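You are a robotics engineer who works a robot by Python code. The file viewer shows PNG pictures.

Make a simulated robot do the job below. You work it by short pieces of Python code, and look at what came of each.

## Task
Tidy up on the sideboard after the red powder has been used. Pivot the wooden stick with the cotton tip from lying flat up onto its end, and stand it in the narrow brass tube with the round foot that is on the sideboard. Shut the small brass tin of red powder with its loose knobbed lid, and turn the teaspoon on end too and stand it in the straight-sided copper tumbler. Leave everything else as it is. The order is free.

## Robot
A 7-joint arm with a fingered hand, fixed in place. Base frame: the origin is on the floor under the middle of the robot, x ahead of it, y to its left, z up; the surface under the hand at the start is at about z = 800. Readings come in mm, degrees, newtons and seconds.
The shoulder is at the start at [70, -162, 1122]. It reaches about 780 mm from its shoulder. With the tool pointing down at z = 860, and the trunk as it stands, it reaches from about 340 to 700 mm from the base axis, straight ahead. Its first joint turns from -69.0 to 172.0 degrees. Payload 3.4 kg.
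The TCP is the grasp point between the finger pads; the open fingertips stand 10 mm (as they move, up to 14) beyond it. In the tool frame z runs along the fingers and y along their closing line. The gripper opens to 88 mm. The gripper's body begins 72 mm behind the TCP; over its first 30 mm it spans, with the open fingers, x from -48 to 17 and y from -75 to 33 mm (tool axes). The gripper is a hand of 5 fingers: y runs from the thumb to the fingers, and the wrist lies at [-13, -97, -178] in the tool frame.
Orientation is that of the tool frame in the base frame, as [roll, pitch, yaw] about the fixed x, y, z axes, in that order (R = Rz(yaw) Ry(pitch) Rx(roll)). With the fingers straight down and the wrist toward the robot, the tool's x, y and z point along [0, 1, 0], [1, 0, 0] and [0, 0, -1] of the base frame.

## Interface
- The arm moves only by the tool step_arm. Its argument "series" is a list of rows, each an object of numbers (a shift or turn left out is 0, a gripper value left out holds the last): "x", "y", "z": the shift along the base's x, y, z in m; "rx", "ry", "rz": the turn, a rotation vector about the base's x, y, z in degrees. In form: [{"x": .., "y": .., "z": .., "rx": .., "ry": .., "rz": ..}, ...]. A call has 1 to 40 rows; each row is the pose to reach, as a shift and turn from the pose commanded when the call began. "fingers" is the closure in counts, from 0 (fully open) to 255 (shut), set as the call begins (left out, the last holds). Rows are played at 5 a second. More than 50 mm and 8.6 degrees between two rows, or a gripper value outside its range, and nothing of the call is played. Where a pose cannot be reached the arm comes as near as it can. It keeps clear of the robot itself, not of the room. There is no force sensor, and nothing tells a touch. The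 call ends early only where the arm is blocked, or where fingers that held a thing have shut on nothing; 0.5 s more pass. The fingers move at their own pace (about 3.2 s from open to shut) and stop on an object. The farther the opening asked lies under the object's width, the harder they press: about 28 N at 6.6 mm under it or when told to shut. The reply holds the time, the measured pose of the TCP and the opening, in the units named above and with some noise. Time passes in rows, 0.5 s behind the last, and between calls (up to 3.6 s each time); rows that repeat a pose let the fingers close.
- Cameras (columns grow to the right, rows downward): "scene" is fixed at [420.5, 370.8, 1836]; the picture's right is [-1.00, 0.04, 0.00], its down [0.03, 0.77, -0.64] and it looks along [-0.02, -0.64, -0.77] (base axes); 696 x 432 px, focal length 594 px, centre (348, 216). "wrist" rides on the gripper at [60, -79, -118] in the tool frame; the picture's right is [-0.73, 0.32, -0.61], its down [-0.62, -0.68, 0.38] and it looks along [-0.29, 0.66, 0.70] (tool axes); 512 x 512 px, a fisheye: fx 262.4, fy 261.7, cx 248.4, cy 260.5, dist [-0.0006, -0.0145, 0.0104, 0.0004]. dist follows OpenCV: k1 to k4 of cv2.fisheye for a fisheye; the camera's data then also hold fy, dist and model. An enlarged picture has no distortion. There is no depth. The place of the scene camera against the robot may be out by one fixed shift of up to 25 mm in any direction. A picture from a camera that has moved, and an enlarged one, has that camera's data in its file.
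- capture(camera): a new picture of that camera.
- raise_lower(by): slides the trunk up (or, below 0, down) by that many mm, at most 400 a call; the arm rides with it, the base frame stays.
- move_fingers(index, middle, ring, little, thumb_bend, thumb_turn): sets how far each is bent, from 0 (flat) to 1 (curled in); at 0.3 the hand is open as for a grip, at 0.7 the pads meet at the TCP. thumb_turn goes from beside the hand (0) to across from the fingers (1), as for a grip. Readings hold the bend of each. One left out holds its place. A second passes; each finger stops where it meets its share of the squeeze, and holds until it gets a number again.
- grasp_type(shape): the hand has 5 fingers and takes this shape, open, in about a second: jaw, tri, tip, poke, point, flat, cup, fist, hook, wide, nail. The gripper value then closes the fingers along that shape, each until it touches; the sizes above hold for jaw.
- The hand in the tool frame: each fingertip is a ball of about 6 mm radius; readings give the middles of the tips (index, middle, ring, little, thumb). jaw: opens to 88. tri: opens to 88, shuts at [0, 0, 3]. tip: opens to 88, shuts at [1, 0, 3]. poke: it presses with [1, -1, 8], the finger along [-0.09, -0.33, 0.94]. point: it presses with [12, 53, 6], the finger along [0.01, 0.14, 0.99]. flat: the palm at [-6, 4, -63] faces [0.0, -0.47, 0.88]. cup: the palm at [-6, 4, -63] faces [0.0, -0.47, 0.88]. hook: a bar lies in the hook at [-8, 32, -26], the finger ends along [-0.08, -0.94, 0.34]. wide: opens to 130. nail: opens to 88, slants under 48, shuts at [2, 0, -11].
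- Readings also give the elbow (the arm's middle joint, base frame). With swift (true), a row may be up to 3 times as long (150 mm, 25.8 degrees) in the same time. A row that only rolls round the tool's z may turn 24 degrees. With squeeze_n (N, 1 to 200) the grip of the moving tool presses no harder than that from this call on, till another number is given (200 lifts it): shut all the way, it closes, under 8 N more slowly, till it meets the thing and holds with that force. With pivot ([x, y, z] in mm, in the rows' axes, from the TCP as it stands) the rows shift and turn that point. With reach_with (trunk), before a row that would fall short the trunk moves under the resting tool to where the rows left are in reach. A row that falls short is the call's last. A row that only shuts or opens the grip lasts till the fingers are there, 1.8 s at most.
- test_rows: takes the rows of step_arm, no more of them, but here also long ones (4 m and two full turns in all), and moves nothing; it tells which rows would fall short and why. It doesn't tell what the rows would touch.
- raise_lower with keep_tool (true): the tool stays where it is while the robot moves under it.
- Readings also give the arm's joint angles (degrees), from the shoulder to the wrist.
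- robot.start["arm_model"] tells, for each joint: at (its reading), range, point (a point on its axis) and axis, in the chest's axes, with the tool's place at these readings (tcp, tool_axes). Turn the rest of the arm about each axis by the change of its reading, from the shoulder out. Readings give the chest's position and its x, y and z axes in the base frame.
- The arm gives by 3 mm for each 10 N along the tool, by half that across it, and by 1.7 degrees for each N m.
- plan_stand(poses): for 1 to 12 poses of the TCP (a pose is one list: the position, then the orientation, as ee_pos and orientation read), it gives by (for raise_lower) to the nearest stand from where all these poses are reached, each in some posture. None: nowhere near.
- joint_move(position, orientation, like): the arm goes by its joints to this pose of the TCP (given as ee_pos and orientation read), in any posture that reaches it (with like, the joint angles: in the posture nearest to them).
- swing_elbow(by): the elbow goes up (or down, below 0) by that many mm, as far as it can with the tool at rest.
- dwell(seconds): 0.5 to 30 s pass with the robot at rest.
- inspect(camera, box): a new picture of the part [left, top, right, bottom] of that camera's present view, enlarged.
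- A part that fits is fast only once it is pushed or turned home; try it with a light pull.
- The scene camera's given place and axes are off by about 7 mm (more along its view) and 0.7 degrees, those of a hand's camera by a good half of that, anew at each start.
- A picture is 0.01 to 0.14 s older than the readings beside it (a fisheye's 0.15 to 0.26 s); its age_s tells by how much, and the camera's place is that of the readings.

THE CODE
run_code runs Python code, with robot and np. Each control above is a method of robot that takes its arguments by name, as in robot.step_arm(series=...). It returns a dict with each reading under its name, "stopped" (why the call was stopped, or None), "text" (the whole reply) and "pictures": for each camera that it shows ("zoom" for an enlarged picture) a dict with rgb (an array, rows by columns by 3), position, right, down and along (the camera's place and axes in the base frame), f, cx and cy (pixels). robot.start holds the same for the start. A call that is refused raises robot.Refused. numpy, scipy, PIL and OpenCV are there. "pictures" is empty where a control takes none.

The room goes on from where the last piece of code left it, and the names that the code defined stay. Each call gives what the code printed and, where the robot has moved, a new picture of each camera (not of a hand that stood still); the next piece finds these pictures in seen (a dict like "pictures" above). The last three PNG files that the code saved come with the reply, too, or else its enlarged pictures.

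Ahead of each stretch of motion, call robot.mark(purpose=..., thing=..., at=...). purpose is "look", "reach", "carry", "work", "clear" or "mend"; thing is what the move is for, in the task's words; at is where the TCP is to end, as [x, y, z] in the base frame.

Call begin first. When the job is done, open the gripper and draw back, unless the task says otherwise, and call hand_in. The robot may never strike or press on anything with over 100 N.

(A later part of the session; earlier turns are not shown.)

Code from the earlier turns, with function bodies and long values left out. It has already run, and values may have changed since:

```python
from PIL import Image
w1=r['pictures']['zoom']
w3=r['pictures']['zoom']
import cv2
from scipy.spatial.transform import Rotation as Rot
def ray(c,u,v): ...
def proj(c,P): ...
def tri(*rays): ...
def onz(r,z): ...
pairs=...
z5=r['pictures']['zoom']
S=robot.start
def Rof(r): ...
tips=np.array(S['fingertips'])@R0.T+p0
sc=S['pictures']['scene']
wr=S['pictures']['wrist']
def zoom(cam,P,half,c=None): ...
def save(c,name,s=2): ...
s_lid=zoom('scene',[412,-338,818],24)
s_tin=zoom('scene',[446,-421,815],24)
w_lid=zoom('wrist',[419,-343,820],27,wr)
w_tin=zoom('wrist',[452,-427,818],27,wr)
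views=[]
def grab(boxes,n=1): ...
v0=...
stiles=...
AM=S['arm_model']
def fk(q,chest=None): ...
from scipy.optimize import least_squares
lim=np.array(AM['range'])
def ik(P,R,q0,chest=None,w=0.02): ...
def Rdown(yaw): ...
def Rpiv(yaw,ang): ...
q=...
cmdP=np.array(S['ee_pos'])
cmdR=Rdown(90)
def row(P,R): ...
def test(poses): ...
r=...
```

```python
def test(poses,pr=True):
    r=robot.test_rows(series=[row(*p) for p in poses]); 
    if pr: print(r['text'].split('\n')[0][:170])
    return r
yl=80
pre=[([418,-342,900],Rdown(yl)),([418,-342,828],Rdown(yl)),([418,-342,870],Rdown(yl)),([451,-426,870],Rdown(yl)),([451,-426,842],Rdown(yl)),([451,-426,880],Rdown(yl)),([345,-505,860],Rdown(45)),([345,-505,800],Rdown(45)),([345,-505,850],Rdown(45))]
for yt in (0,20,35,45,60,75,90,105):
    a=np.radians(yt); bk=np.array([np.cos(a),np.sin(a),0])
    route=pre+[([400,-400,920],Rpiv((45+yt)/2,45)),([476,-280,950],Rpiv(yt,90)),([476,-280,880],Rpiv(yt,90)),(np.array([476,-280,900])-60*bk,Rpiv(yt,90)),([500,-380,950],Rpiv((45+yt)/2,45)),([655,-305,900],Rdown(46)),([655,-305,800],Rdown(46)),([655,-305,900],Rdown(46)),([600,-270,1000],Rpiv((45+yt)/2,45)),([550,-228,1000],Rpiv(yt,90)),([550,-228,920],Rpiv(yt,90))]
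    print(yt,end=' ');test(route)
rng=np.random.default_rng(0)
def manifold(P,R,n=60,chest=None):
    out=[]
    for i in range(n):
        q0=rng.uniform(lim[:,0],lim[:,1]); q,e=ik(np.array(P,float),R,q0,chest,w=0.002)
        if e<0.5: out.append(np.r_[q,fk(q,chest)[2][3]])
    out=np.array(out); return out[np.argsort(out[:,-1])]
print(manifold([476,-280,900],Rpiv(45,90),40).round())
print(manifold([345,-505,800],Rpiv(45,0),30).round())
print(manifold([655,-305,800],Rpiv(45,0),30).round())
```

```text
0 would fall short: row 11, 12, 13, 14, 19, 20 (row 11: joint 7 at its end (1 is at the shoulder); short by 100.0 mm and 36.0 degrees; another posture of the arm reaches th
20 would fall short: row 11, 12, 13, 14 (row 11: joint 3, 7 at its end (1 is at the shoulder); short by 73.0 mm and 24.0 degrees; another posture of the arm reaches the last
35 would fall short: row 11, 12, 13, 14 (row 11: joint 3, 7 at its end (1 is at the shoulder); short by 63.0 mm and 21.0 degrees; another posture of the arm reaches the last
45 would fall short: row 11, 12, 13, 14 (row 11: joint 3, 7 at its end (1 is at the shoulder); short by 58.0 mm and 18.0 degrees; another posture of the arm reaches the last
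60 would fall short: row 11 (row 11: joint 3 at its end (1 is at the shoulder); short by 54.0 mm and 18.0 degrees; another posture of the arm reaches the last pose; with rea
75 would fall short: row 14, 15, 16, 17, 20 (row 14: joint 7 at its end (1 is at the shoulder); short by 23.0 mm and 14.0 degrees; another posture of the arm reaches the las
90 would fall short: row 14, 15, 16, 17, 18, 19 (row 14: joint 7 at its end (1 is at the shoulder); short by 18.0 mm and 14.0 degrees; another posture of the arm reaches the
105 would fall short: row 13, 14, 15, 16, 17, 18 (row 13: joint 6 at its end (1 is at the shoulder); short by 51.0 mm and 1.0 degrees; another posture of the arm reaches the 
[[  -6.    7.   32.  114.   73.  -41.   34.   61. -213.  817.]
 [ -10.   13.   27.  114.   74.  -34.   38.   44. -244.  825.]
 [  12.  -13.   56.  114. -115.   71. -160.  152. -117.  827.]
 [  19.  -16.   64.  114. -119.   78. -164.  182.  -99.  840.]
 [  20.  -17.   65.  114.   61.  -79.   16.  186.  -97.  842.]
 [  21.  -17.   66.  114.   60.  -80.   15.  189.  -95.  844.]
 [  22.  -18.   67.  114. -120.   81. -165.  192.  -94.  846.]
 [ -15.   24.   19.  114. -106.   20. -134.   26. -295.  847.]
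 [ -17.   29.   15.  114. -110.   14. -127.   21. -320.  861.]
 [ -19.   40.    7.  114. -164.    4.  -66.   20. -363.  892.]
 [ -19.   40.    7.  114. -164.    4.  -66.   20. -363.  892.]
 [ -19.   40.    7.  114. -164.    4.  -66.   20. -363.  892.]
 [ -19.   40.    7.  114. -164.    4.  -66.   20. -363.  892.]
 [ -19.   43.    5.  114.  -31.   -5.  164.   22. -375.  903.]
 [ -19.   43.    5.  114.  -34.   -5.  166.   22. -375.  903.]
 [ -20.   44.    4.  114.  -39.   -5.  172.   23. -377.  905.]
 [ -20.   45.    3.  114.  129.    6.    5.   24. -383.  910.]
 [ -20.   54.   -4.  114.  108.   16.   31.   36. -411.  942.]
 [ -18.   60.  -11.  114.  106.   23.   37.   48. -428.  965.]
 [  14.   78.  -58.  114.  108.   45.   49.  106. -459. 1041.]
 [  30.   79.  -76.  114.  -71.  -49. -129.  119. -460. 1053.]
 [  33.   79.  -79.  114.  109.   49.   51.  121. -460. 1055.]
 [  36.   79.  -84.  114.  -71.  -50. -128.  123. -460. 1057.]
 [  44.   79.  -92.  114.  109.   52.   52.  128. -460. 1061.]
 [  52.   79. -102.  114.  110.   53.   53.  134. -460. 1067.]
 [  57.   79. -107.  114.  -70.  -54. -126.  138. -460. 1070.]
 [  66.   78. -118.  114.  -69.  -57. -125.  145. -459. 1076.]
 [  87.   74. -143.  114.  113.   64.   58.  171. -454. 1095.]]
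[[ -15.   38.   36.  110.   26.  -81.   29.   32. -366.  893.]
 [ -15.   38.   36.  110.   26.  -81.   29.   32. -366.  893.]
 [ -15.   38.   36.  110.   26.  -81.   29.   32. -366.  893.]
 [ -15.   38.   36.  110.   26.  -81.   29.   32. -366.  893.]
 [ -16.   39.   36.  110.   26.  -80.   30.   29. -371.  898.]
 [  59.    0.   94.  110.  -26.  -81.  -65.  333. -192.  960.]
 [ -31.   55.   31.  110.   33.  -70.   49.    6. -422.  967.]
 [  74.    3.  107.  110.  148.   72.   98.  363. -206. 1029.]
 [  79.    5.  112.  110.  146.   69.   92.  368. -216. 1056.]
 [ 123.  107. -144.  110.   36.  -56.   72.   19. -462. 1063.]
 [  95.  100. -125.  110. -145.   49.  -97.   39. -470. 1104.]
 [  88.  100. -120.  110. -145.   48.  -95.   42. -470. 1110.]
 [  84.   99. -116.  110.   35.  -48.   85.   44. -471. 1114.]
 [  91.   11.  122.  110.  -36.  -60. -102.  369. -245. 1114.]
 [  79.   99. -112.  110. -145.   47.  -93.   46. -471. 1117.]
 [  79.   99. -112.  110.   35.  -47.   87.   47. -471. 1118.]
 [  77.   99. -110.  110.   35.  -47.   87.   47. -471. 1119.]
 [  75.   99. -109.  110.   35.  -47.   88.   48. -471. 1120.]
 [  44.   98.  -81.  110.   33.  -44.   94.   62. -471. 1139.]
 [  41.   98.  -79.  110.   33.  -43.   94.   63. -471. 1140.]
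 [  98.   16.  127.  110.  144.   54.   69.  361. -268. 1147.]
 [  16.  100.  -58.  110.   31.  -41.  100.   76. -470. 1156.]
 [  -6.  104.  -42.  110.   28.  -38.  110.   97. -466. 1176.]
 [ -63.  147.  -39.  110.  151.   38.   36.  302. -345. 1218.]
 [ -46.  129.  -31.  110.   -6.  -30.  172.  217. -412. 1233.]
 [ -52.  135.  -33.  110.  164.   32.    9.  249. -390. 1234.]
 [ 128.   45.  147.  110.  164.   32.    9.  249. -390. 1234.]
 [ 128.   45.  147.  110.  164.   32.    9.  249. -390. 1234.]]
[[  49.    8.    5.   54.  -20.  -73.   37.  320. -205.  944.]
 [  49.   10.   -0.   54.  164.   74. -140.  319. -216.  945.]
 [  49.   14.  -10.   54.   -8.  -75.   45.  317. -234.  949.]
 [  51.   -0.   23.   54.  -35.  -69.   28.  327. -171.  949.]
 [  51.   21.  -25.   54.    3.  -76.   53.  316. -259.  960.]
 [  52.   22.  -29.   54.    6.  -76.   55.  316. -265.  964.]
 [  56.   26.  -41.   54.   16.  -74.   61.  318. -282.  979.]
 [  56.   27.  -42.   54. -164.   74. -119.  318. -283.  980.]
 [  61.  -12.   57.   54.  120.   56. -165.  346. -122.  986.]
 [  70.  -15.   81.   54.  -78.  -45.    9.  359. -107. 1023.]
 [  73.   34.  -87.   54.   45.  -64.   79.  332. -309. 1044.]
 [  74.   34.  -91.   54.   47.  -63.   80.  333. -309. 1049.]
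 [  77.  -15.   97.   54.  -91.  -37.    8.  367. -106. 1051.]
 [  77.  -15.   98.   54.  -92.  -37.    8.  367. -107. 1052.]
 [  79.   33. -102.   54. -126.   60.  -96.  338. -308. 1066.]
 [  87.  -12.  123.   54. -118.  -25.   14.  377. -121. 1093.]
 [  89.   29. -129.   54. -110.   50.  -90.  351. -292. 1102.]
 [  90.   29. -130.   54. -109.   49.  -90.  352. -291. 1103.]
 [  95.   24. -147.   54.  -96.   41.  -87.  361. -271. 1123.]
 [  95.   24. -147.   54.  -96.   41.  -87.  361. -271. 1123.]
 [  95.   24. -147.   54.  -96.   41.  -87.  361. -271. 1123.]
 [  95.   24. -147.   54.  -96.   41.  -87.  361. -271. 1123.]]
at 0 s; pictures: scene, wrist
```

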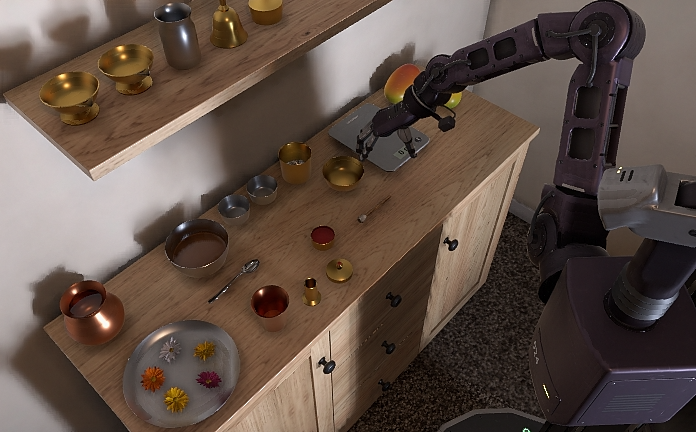

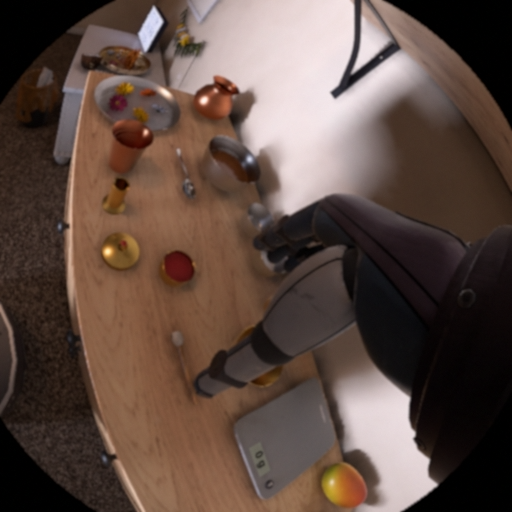

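```python
from scipy.spatial.transform import Slerp
from scipy.interpolate import PchipInterpolator
log=[]
def path(wps,step=35,ang=7.5,start=None,ease=True,nmin=2):
    P0,R0_=start if start is not None else (cmdP,cmdR)
    Ps=np.array([P0]+[np.array(w[0],float) for w in wps]); Rs=Rot.from_matrix(np.array([R0_]+[w[1] for w in wps]))
    seg=[max(np.linalg.norm(Ps[i+1]-Ps[i])/step,np.degrees((Rs[i+1]*Rs[i].inv()).magnitude())/ang,1e-3) for i in range(len(wps))]
    s=np.r_[0,np.cumsum(seg)]; fp=PchipInterpolator(s,Ps); fr=Slerp(s,Rs)
    n=max(nmin,int(np.ceil(s[-1])))
    while True:
        w=np.ones(n)
        if ease and n>=3: w[0]=w[-1]=0.45
        if ease and n>=6: w[0]=w[-1]=0.33; w[1]=w[-2]=0.75
        t=np.clip(np.cumsum(w)/w.sum()*s[-1],0,s[-1])
        PP=np.vstack([Ps[0],fp(t)]); RR=fr(np.r_[0,t])
        if np.linalg.norm(np.diff(PP,axis=0),axis=1).max()<=min(49,step*1.2) and np.degrees((RR[1:]*RR[:-1].inv()).magnitude()).max()<=min(8.4,ang*1.1): break
        n+=1
    return [(PP[i+1],RR[i+1].as_matrix()) for i in range(n)]
def show(r):
    print({k:r.get(k) for k in ('stopped','t','ee_pos','orientation','opening','bend','fingertips','joint angles','elbow','chest position')})
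def play(poses,**kw):
    global cmdP,cmdR,last
    r=robot.step_arm(series=[row(*p) for p in poses],**kw)
    cmdP,cmdR=np.array(poses[-1][0],float),poses[-1][1]; last=r; log.append((cmdP.copy(),cmdR.copy(),r)); show(r)
    print('err',np.array(r['ee_pos'])-cmdP,np.degrees(Rot.from_matrix(Rof(r)@cmdR.T).as_rotvec()))
    if r['stopped']: print(r['text'])
    return r
def go(wps,step=35,ang=7.5,hold=0,nmin=2,**kw):
    p=path(wps,step,ang,nmin=nmin); return play(p+[p[-1]]*hold,**kw)
def cnt(mm): return int(round(255*(1-mm/88)))
robot.mark(purpose='reach',thing='knobbed lid',at=[418,-342,828])
r=robot.grasp_type(shape='tri'); show(r)
r=go([([408,-352,915],Rdown(75))],fingers=cnt(48))
print(r['text'])
```

```text
{'stopped': None, 't': 0.9, 'ee_pos': [317.5, -445.8, 1046.0], 'orientation': [-180.0, -0.1, 89.9], 'opening': 86.5, 'bend': [0.31, 0.3, 0.92, 0.93, 0.3, 0.97], 'fingertips': [[7.2, 49.0, 1.9], [-6.7, 50.2, 3.3], [-21.0, -5.9, -41.9], [-30.5, -6.9, -47.0], [-0.1, -50.1, 1.3]], 'joint angles': [14.4, 146.7, -51.0, 117.5, -2.9, 23.0, 124.4], 'elbow': [27.7, -350.1, 1365.2], 'chest position': [-0.1, -2.4, 1122.7]}
{'stopped': None, 't': 3.5, 'ee_pos': [409.3, -352.4, 915.4], 'orientation': [-179.8, -0.2, 75.1], 'opening': 47.2, 'bend': [0.48, 0.48, 0.95, 0.96, 0.5, 1.0], 'fingertips': [[7.8, 30.3, 3.4], [-7.2, 30.1, 2.4], [-20.8, -5.5, -45.5], [-30.4, -6.2, -50.6], [0.0, -31.1, 1.9]], 'joint angles': [-23.2, 139.1, -20.6, 128.7, 18.0, -23.1, 130.0], 'elbow': [183.0, -369.9, 1316.6], 'chest position': [-0.1, -2.0, 1122.6]}
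err [ 1.3 -0.4  0.4] [0.24 0.14 0.1 ]
t: 3.5
ee_pos: [409.3, -352.4, 915.4]
orientation: [-179.8, -0.2, 75.1]
opening: 47.2
shape: tri
bend: [0.48, 0.48, 0.95, 0.96, 0.5, 1.0]
fingertips: [[7.8, 30.3, 3.4], [-7.2, 30.1, 2.4], [-20.8, -5.5, -45.5], [-30.4, -6.2, -50.6], [0.0, -31.1, 1.9]]
joint angles: [-23.2, 139.1, -20.6, 128.7, 18.0, -23.1, 130.0]
elbow: [183.0, -369.9, 1316.6]
joints allow a turn about the tool's z of: [130.0, -150.0]
trunk travel left (down, up): [-609.0, 331.0]
chest position: [-0.1, -2.0, 1122.6]
chest axes: [[1.0, 0.0, -0.0003], [0.0, 1.0, 0.0021], [0.0003, -0.0021, 1.0]]
at 4 s; pictures: scene, wrist
```

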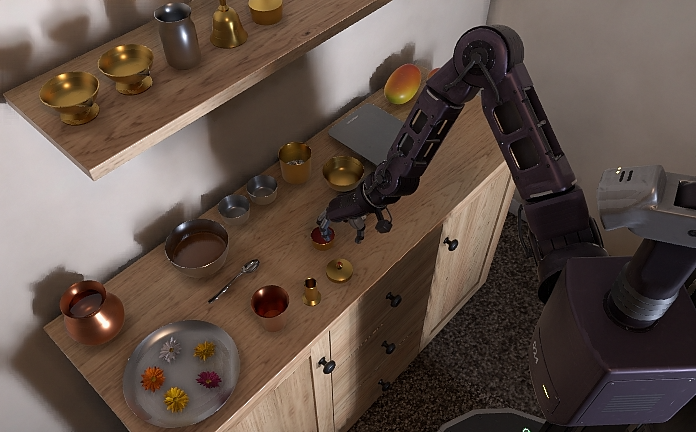

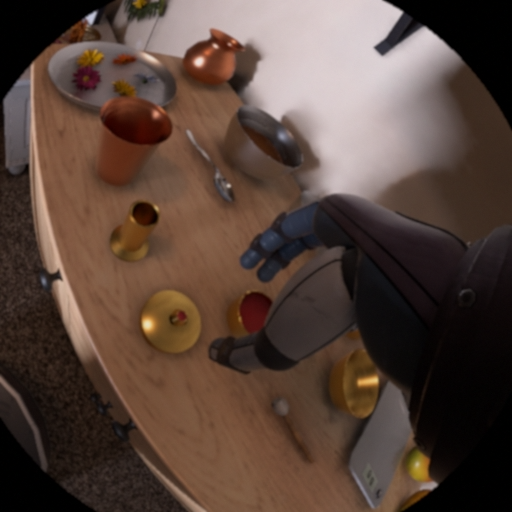

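```python
v0['read']=S
v1=grab([[40,90,190,240],[140,90,290,240],[70,190,210,330],[160,190,300,330],[105,270,245,410],[180,360,320,500],[240,370,360,490]])
v1['read']=last
h1=robot.inspect(camera='wrist',box=[185,225,335,375])['pictures']['zoom']
sh1=robot.inspect(camera='scene',box=[300,200,390,256])['pictures']['zoom']
def tipsW(r): return np.array(r['fingertips'])@Rof(r).T+np.array(r['ee_pos'])
def drawtips(c,r,s=2,rad=6):
    im=cv2.resize(c['rgb'],None,fx=s,fy=s,interpolation=cv2.INTER_CUBIC)
    im=(255*(im/255.)**0.65).astype(np.uint8)
    for t in tipsW(r):
        p=(proj(c,t)+0.5)*s-0.5; d=(t-c['position'])@c['along']
        cv2.circle(im,(int(p[0]),int(p[1])),int(rad*c['f']/d*s),(0,255,0),1); cv2.circle(im,(int(p[0]),int(p[1])),2,(0,255,0),-1)
    return im
save(drawtips(h1,last),'a.png',1); save(drawtips(sh1,last),'b.png',1)
def rect(c,z,x0=250,x1=750,y0=-620,y1=-160,res=0.5):
    X,Y=np.meshgrid(np.arange(x0,x1,res),np.arange(y0,y1,res))
    uv=proj(c,np.stack([X,Y,np.full_like(X,z)],-1)).astype(np.float32)
    im=cv2.remap(c['rgb'],uv[...,0],uv[...,1],cv2.INTER_LINEAR)
    H,W=c['rgb'].shape[:2]
    m=(uv[...,0]>2)&(uv[...,0]<W-3)&(uv[...,1]>2)&(uv[...,1]<H-3)&((np.stack([X,Y,np.full_like(X,z)],-1)-c['position'])@c['along']>0)
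    return im,m
def mosaic(pics,z,**k):
    out=None
    for c in pics:
        im,m=rect(c,z,**k)
        if out is None: out=np.zeros_like(im); M=np.zeros_like(m)
        out[m]=im[m]; M|=m
    return out,M
save(np.hstack([mosaic(v['pics'],800)[0] for v in views]+[mosaic(stiles,800)[0]]),'c.png',0.6)
```

```text
at 4 s; pictures: a.png, b.png, c.png
```

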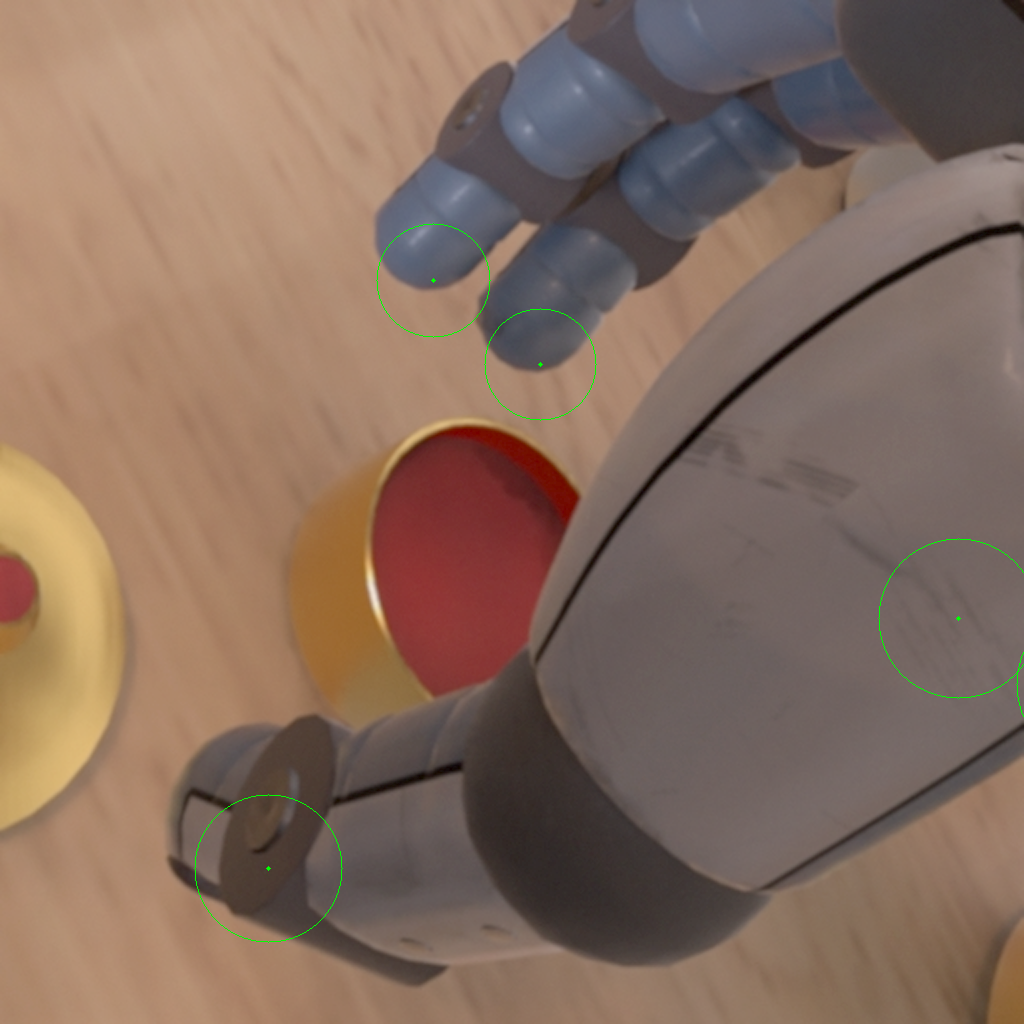

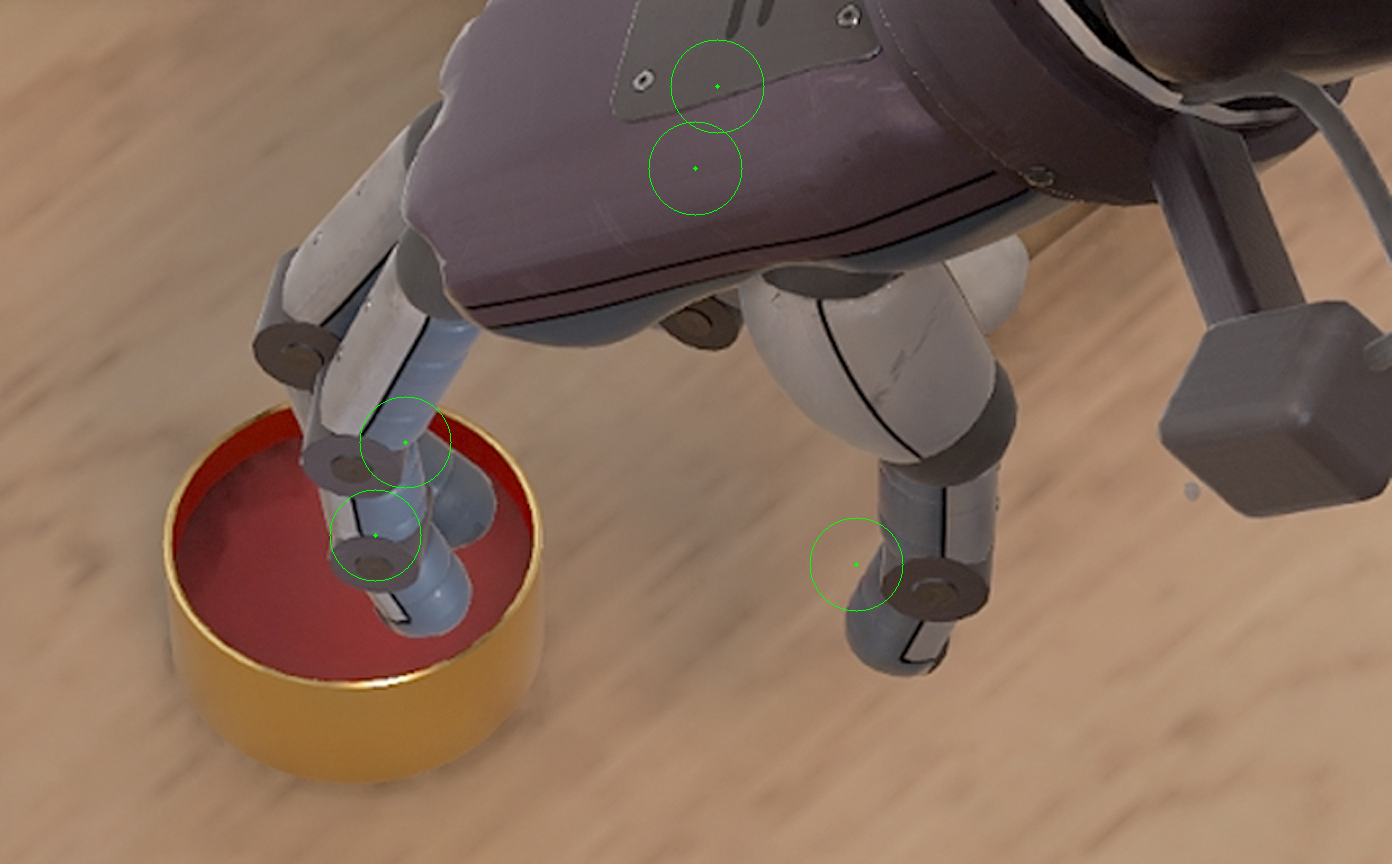

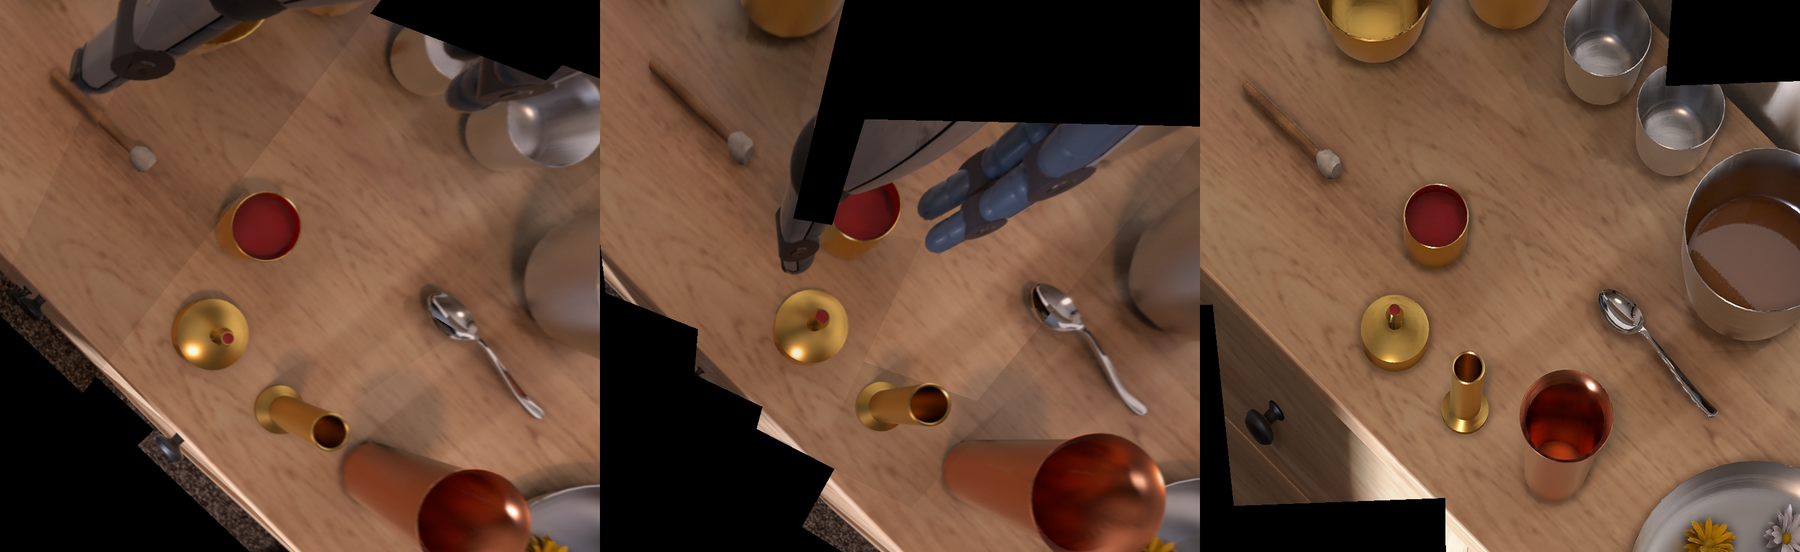

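```python
cal=dict(w=np.zeros(6),s=np.zeros(6),z=800.)
def axes(c): return np.stack([c['right'],c['down'],c['along']],1)
def ortho(A): U,_,V=np.linalg.svd(A); return U@V
def isscene(c): return c['position'][2]>1700
def fix(c,cl=None,dv=None):
    cl=cl or cal; e=cl['s'] if isscene(c) else cl['w']
    A=ortho(axes(c)); pos=c['position']+A@e[:3]; A=A@Rot.from_rotvec(np.radians(e[3:])).as_matrix()
    if dv is not None: pos=pos+dv[:3]; A=Rot.from_rotvec(np.radians(dv[3:])).as_matrix()@A
    o=dict(c); o.update(position=pos,right=A[:,0],down=A[:,1],along=A[:,2]); return o
for v in views:
    r=v['read']; R=Rof(r); print(R.T@(v['full']['position']-r['ee_pos']), (R.T@axes(v['full'])).T.round(4).tolist())
def hp(im):
    g=np.log(cv2.cvtColor(im,cv2.COLOR_RGB2GRAY).astype(np.float32)+8)
    return cv2.GaussianBlur(g,(0,0),1.3)-cv2.GaussianBlur(g,(0,0),7)
def wood(im):
    h=cv2.cvtColor(cv2.GaussianBlur(im,(0,0),1.5),cv2.COLOR_RGB2HSV).astype(int)
    return (h[...,0]>=5)&(h[...,0]<=15)&(h[...,1]>85)&(h[...,1]<165)&(h[...,2]>50)
X0,Y0,RES=250,-620,0.5
def prep(c):
    im,m=rect(fix(c),cal['z']); m=m&wood(im)
    return hp(im),cv2.erode(m.astype(np.uint8),np.ones((75,75),np.uint8),borderValue=0)>0
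grid=[(i,j) for i in range(80,850,40) for j in range(80,930,40)]
def match(v,ref,W=28,Sr=36):
    out={}
    for c in v['pics']:
        g,m=prep(c); fc=fix(c)
        for (i,j) in grid:
            if not m[i,j]: continue
            for sc_,(gs,ms) in ref:
                if ms[i,j]:
                    res=cv2.matchTemplate(g[i-W-Sr:i+W+Sr+1,j-W-Sr:j+W+Sr+1],gs[i-W:i+W+1,j-W:j+W+1],cv2.TM_CCOEFF_NORMED)
                    _,mx,_,(a,b)=cv2.minMaxLoc(res)
                    if mx>0.7 and 0<a<2*Sr and 0<b<2*Sr and mx>out.get((i,j),(0,))[0]:
                        n=res[b-1:b+2,a-1:a+2]; gr=np.array([n[1,2]-n[1,0],n[2,1]-n[0,1]])/2
                        hxy=(n[2,2]+n[0,0]-n[0,2]-n[2,0])/4
                        Hh=np.array([[n[1,2]+n[1,0]-2*n[1,1],hxy],[hxy,n[2,1]+n[0,1]-2*n[1,1]]]); d=np.clip(-np.linalg.solve(Hh,gr),-1,1)
                        Ps=np.array([X0+j*RES,Y0+i*RES,cal['z']]); Pw=Ps+np.array([a+d[0]-Sr,b+d[1]-Sr,0])*RES
                        out[(i,j)]=(mx,nd(sc_,proj(fix(sc_),Ps)),nd(c,proj(fc,Pw)),Pw-Ps)
                    break
    v['ms']=np.array([o[1] for o in out.values()]); v['mw']=np.array([o[2] for o in out.values()])
    print(len(out),np.median([o[3] for o in out.values()],0))
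def nd(c,uv): return np.array([(uv[0]-c['cx'])/c['f'],(uv[1]-c['cy'])/c['f'],1])
ref=[(c,prep(c)) for c in stiles]
for v in views: match(v,ref)
def un2(u,v,s=2): return np.array([(u+.5)/s-.5,(v+.5)/s-.5])
T1=tipsW(v1['read'])
tipobs=[(h1,un2(430,233),T1[0],.4),(h1,un2(535,313),T1[1],.4),(h1,un2(245,800),T1[4],.8),(sh1,un2(425,592),T1[0],.5),(sh1,un2(451,502),T1[1],.5),(sh1,un2(893,627),T1[4],.6),(z5,(497,322),tips[4],1.2),(z5,(172,342),tips[0],1.2)]
def plane(c,N,z):
    D=N@axes(c).T; return c['position'][:2]+D[:,:2]*((z-c['position'][2])/D[:,2:3])
def ba():
    vs=[v for v in views if len(v.get('ms',[]))>5]
    def f(x,pr=False):
        cl=dict(w=x[:6],s=x[6:12],z=x[12]); res=[x[:3]/4,x[3:6]/.4,x[6:9]/14,x[9:12]/.7,[(x[12]-800)/6]]
        for k,v in enumerate(vs):
            dv=x[13+6*k:19+6*k]; res+=[dv[:3]/.3,dv[3:]/.06]
            e=plane(fix(v['full'],cl,dv),v['mw'],cl['z'])-plane(fix(sc,cl),v['ms'],cl['z'])
            if pr: print('view',k,len(e),np.median(np.abs(e),0),dv)
            e=e.ravel()/.3; res.append(np.sign(e)*np.sqrt(np.log1p(e**2)))
        for c,uv,P,sg in tipobs:
            fc=fix(c,cl); e=(proj(fc,P)-uv)*((P-fc['position'])@fc['along'])/c['f']; res.append(e/sg)
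            if pr: print('tip',e)
        return np.concatenate(res)
    s=least_squares(f,np.r_[cal['w'],cal['s'],cal['z'],np.zeros(6*len(vs))]); x=s.x; f(x,True)
    sd=np.sqrt(np.diag(np.linalg.inv(s.jac.T@s.jac)))
    cal.update(w=x[:6],s=x[6:12],z=x[12]); print(cal,'sd',sd[:13])
    for k,v in enumerate(vs): v['dv']=x[13+6*k:19+6*k]
ba()
```

```text
[  59.57  -78.7  -117.2 ] [[-0.7253, 0.3237, -0.6077], [-0.6249, -0.68, 0.3836], [-0.289, 0.658, 0.6954]]
[  60.3   -77.5  -116.42] [[-0.7257, 0.3255, -0.6061], [-0.6244, -0.6814, 0.3819], [-0.2887, 0.6556, 0.6977]]
110 [12.45 -7.32  0.  ]
45 [ 8.35 -8.85  0.  ]
view 0 110 [0.12 0.13] [ 0.36  0.05  0.11 -0.01 -0.02  0.05]
view 1 45 [0.11 0.16] [-0.32 -0.06 -0.13  0.02  0.02 -0.07]
tip [-0.41 -0.52]
tip [0.1  0.14]
tip [0.83 1.5 ]
tip [-0.39  0.22]
tip [-0.07 -0.11]
tip [ 0.55 -0.92]
tip [0.69 0.99]
tip [-0.91  2.28]
{'w': array([ 1.55,  3.93,  3.47, -0.53, -0.27,  0.29]), 's': array([-10.12,  -1.19, -17.29,   0.32,   0.24,   0.25]), 'z': np.float64(799.5797609359711)} sd [0.34 0.46 0.87 0.12 0.09 0.13 2.89 1.09 2.93 0.05 0.14 0.13 0.67]
at 4 s; pictures: none, as the robot has not moved
```

```python
CT=np.array([59.6,-78.6,-117.5]); CR=ortho(Rof(S).T@axes(wr))
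def toolof(c):
    R=ortho(axes(c))@CR.T; return c['position']-R@CT,R
def tipsC(c,r):
    P,R=toolof(c); return np.array(r['fingertips'])@R.T+P
P,R=toolof(v1['full']); print(P,Rot.from_matrix(R).as_euler('xyz',degrees=True))
T1=tipsC(v1['full'],v1['read'])
tipobs=[(h1,un2(430,233),T1[0],.4),(h1,un2(535,313),T1[1],.4),(h1,un2(245,800),T1[4],1.2),(sh1,un2(425,592),T1[0],.5),(sh1,un2(451,502),T1[1],.5),(sh1,un2(893,627),T1[4],.6),(z5,(497,322),tips[4],1.2),(z5,(172,342),tips[0],1.2)]
ref=[(c,prep(c)) for c in stiles]
for v in views: match(v,ref)
ba()
def F(c):
    if isscene(c): return fix(c)
    for v in views:
        if np.allclose(v['full']['position'],c['position'],atol=0.01) and 'dv' in v: return fix(c,dv=v['dv'])
    return fix(c)
est={}
for k,(a,b) in pairs.items():
    P,e=tri(ray(F(a[0]),*a[1:]),ray(F(b[0]),*b[1:])); print(k,P,e[0]); est[k]=P
f1=F(v1['full'])
w1_lid=zoom('wrist',est['knob']-[0,0,20],40,f1); w1_tube=zoom('wrist',est['tube']-[0,0,28],40,f1); w1_tin=zoom('wrist',est['tin']-[0,0,10],36,f1)
w1_stick=zoom('wrist',(est['cotton']+est['end'])/2,45,f1); w1_sp=zoom('wrist',(est['sp_end']+est['sp_tip'])/2,48,f1); w1_tumb=zoom('wrist',est['tumb']-[0,0,35],55,f1)
s_tube=zoom('scene',est['tube']-[0,0,28],24,F(sc)); s_tumb=zoom('scene',est['tumb']-[0,0,35],33,F(sc)); s_sp=zoom('scene',(est['sp_end']+est['sp_tip'])/2,30,F(sc))
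save(np.hstack([w1_lid['rgb'],w1_tube['rgb'],w1_tin['rgb']]),'a.png',1);save(np.hstack([w1_stick['rgb'],w1_sp['rgb'],w1_tumb['rgb']]),'b.png',1);save(s_sp,'c.png',2)
```

```text
[ 410.17 -351.84  914.03] [-179.61   -0.24   75.08]
125 [-0.67 -0.19  0.  ]
69 [ 0.6  -0.06  0.  ]
view 0 125 [0.05 0.08] [ 0.4  -0.02  0.2  -0.03  0.    0.03]
view 1 69 [0.06 0.05] [-0.39 -0.06 -0.15  0.02 -0.01 -0.06]
tip [-0.43 -0.4 ]
tip [0.01 0.19]
tip [1.14 1.24]
tip [-0.34  0.3 ]
tip [-0.06 -0.  ]
tip [ 0.4  -1.08]
tip [ 0.83 -0.1 ]
tip [-0.47  1.34]
{'w': array([ 0.2 ,  3.43,  3.69, -0.53, -0.21,  0.41]), 's': array([-12.34,  -0.95, -20.58,   0.27,   0.31,   0.35]), 'z': np.float64(798.3056839574488)} sd [0.32 0.46 0.84 0.11 0.08 0.12 2.58 0.9  2.76 0.04 0.12 0.12 0.64]
knob [ 418.29 -346.73  831.3 ] [ 0.15 -0.1   0.07]
tin [ 451.46 -431.5   821.17] [-0.24  0.22 -0.18]
tube [ 478.19 -284.68  854.01] [-0.01  0.01 -0.01]
foot [ 478.75 -283.86  798.77] [ 0.39 -0.26  0.18]
cotton [ 361.43 -488.01  806.18] [ 0.1  -0.08  0.06]
end [ 288.81 -560.74  797.13] [ 0.57 -0.37  0.25]
tumb [ 554.19 -231.28  874.5 ] [-0.67  0.55 -0.43]
sp_end [ 690.6  -281.7   800.87] [-0.06  0.06 -0.05]
sp_tip [ 592.26 -380.1   808.67] [ 0.88 -1.    0.86]
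at 4 s; pictures: a.png, b.png, c.png
```

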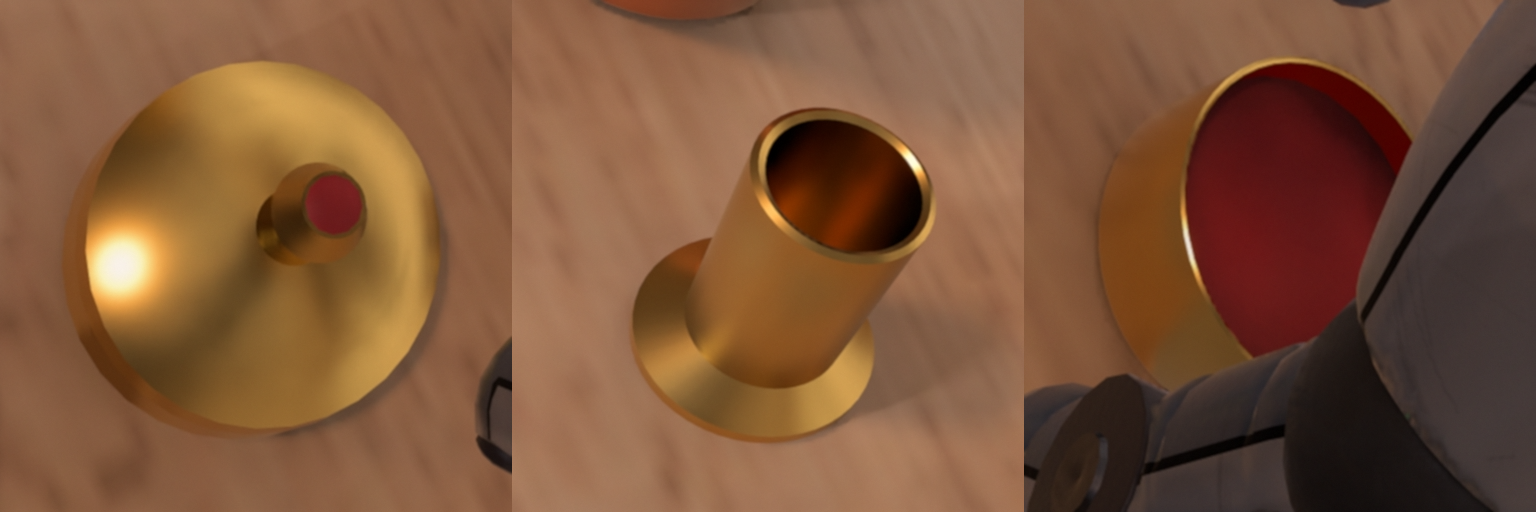

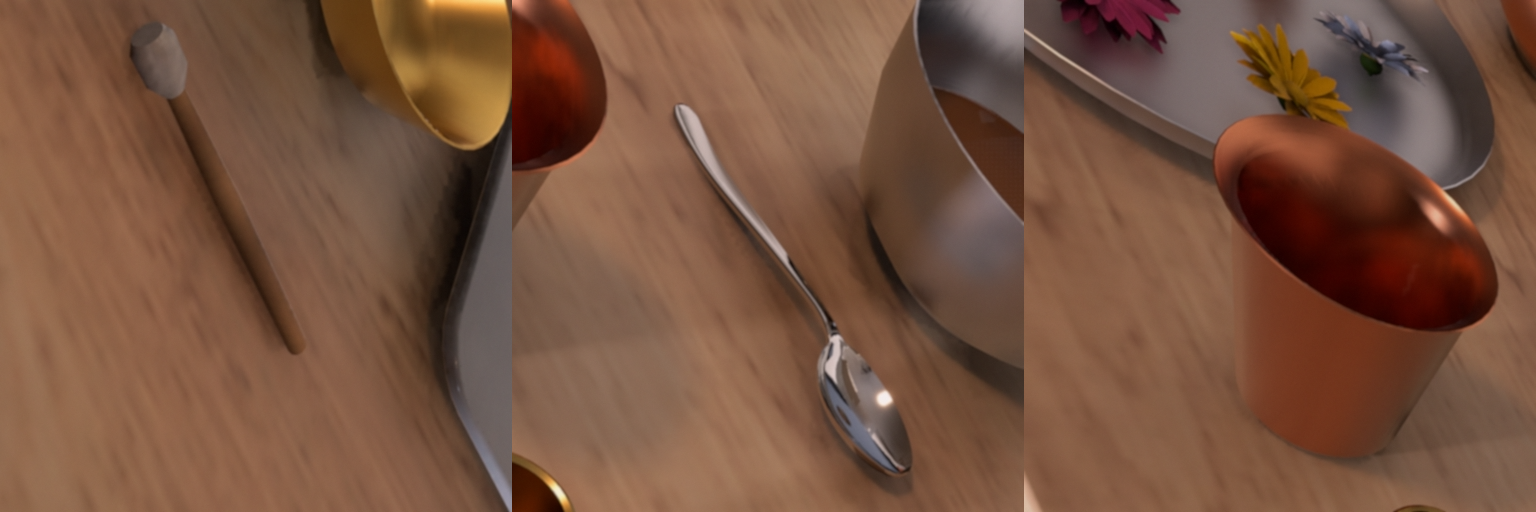

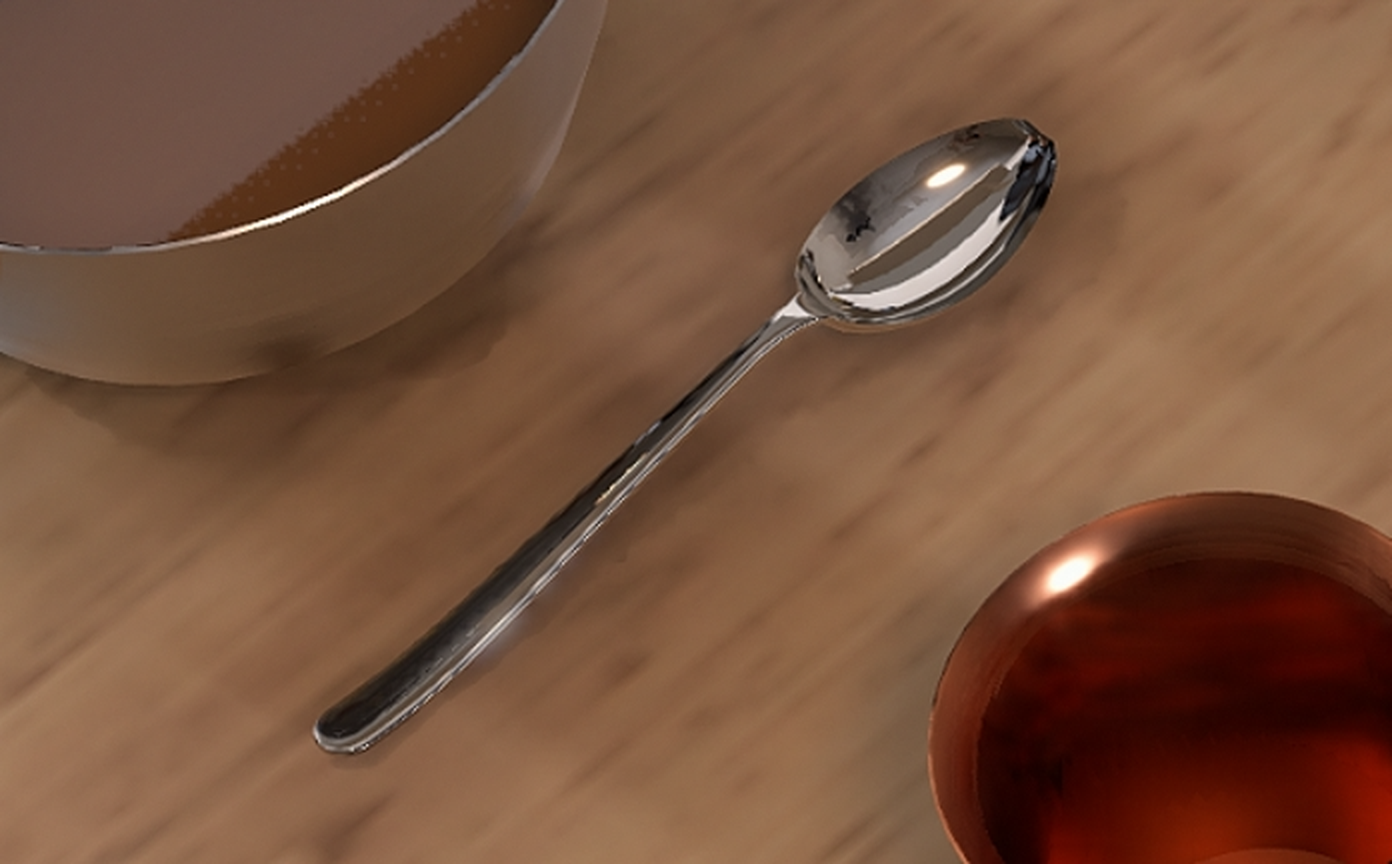

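```python
from scipy.ndimage import map_coordinates
def circ(C,r,n=120,R=None):
    a=np.linspace(0,2*np.pi,n,endpoint=False); L=np.stack([np.cos(a),np.sin(a),0*a],1)*r
    return np.array(C)+(L if R is None else L@R.T)
def over(c,curves,s=2,gam=0.8):
    im=cv2.resize(c['rgb'],None,fx=s,fy=s,interpolation=cv2.INTER_CUBIC); im=(255*(im/255.)**gam).astype(np.uint8); fc=F(c)
    for k,cu in enumerate(curves):
        for p in np.atleast_2d((proj(fc,cu)+.5)*s-.5): cv2.circle(im,(int(round(p[0])),int(round(p[1]))),1,[(0,255,0),(0,255,255),(255,0,255),(0,0,255),(255,255,255)][k%5],-1)
    return im
def edges(c,C,r,w=1.0,R=None,n=120,th=3):
    fc=F(c); g=cv2.GaussianBlur(c['rgb'].astype(np.float32),(0,0),0.9)
    ds=np.linspace(-w,w,41); uv=np.stack([proj(fc,circ(C,r+d,n,R)) for d in ds],1)
    I=np.stack([map_coordinates(g[...,k],[uv[...,1],uv[...,0]],order=3,mode='nearest') for k in range(3)],-1)
    G=np.linalg.norm(np.gradient(I,axis=1),axis=-1)/np.linalg.norm(uv[:,1]-uv[:,0],axis=-1)[:,None]
    j=G.argmax(1); ok=(j>1)&(j<39)&(G.max(1)>th)
    return uv[np.arange(n),j][ok]
def hit(fc,uv,C,nrm=np.array([0,0,1.])):
    D=np.c_[(uv[:,0]-fc['cx'])/fc['f'],(uv[:,1]-fc['cy'])/fc['f'],np.ones(len(uv))]@axes(fc).T
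    return fc['position']+D*(((C-fc['position'])@nrm)/(D@nrm))[:,None]
def fitc(pics,C,r,ws=(1.5,0.8,0.5),fixxy=False):
    x=np.r_[C,r]
    for w in ws:
        E=[(F(c),edges(c,x[:3],x[3],w)) for c in pics]
        f=lambda x:np.concatenate([np.linalg.norm(hit(fc,uv,x[:3])-x[:3],axis=1)-x[3] for fc,uv in E])
        if fixxy: s=least_squares(lambda y:f(np.r_[x[:2],y]),x[2:],loss='cauchy',f_scale=.12); x=np.r_[x[:2],s.x]
        else: s=least_squares(f,x,loss='cauchy',f_scale=.12); x=s.x
    print(x,len(s.fun),np.median(np.abs(s.fun)).round(3)); return x
LP=[s_lid,w_lid,w1_lid]
red=fitc(LP,est['knob'],4.1,(0.8,.4,.3)); lidtop=fitc(LP,[*red[:2],809.5],28); lidbot=fitc(LP,[*lidtop[:2],798.5],28,fixxy=True); kw=fitc(LP,[*red[:2],826],7.3,(.8,.5,.4),True); kb=fitc(LP,[*red[:2],816.5],5.8,(.8,.5,.4),True)
tin=fitc([s_tin,w_tin,w1_tin],est['tin'],25.2,(.8,.5,.4)); tinb=fitc([s_tin,w_tin,w1_tin],[*tin[:2],798.5],26.2,fixxy=True)
tube=fitc([s_tube,w1,w1_tube],est['tube'],11); tumb=fitc([s_tumb,w3,w1_tumb],est['tumb'],36,(2.5,1.2,.7))
cs=[circ(x[:3],x[3],60) for x in (red,lidtop,lidbot,kw,kb)]
save(np.hstack([over(s_lid,cs)[:,350:1050],over(w1_lid,cs)[80:944]]),'a.png',1)
cs=[circ(x[:3],x[3],60) for x in (tin,tinb)]
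save(np.hstack([over(s_tin,cs)[:,350:1050],over(w_tin,cs)[80:944]]),'b.png',1)
cs=[circ(x[:3],x[3],60) for x in (tube,tumb)]
save(np.hstack([over(s_tumb,cs)[:,350:],over(w1_tumb,cs)[80:944,300:]]),'c.png',1)
```

```text
[ 418.58 -346.68  831.24    4.32] 327 0.062
[ 418.58 -346.69  809.1    28.64] 352 0.054
[ 418.58 -346.69  797.78   28.92] 185 0.078
[ 418.58 -346.68  826.18    7.53] 312 0.06
[ 418.58 -346.68  816.03    5.96] 227 0.062
[ 452.13 -431.92  822.     26.05] 296 0.08
[ 452.13 -431.92  799.38   26.8 ] 152 0.1
[ 478.33 -284.6   853.06   11.49] 323 0.06
[ 555.18 -232.41  875.17   36.58] 344 0.111
at 4 s; pictures: a.png, b.png, c.png
```

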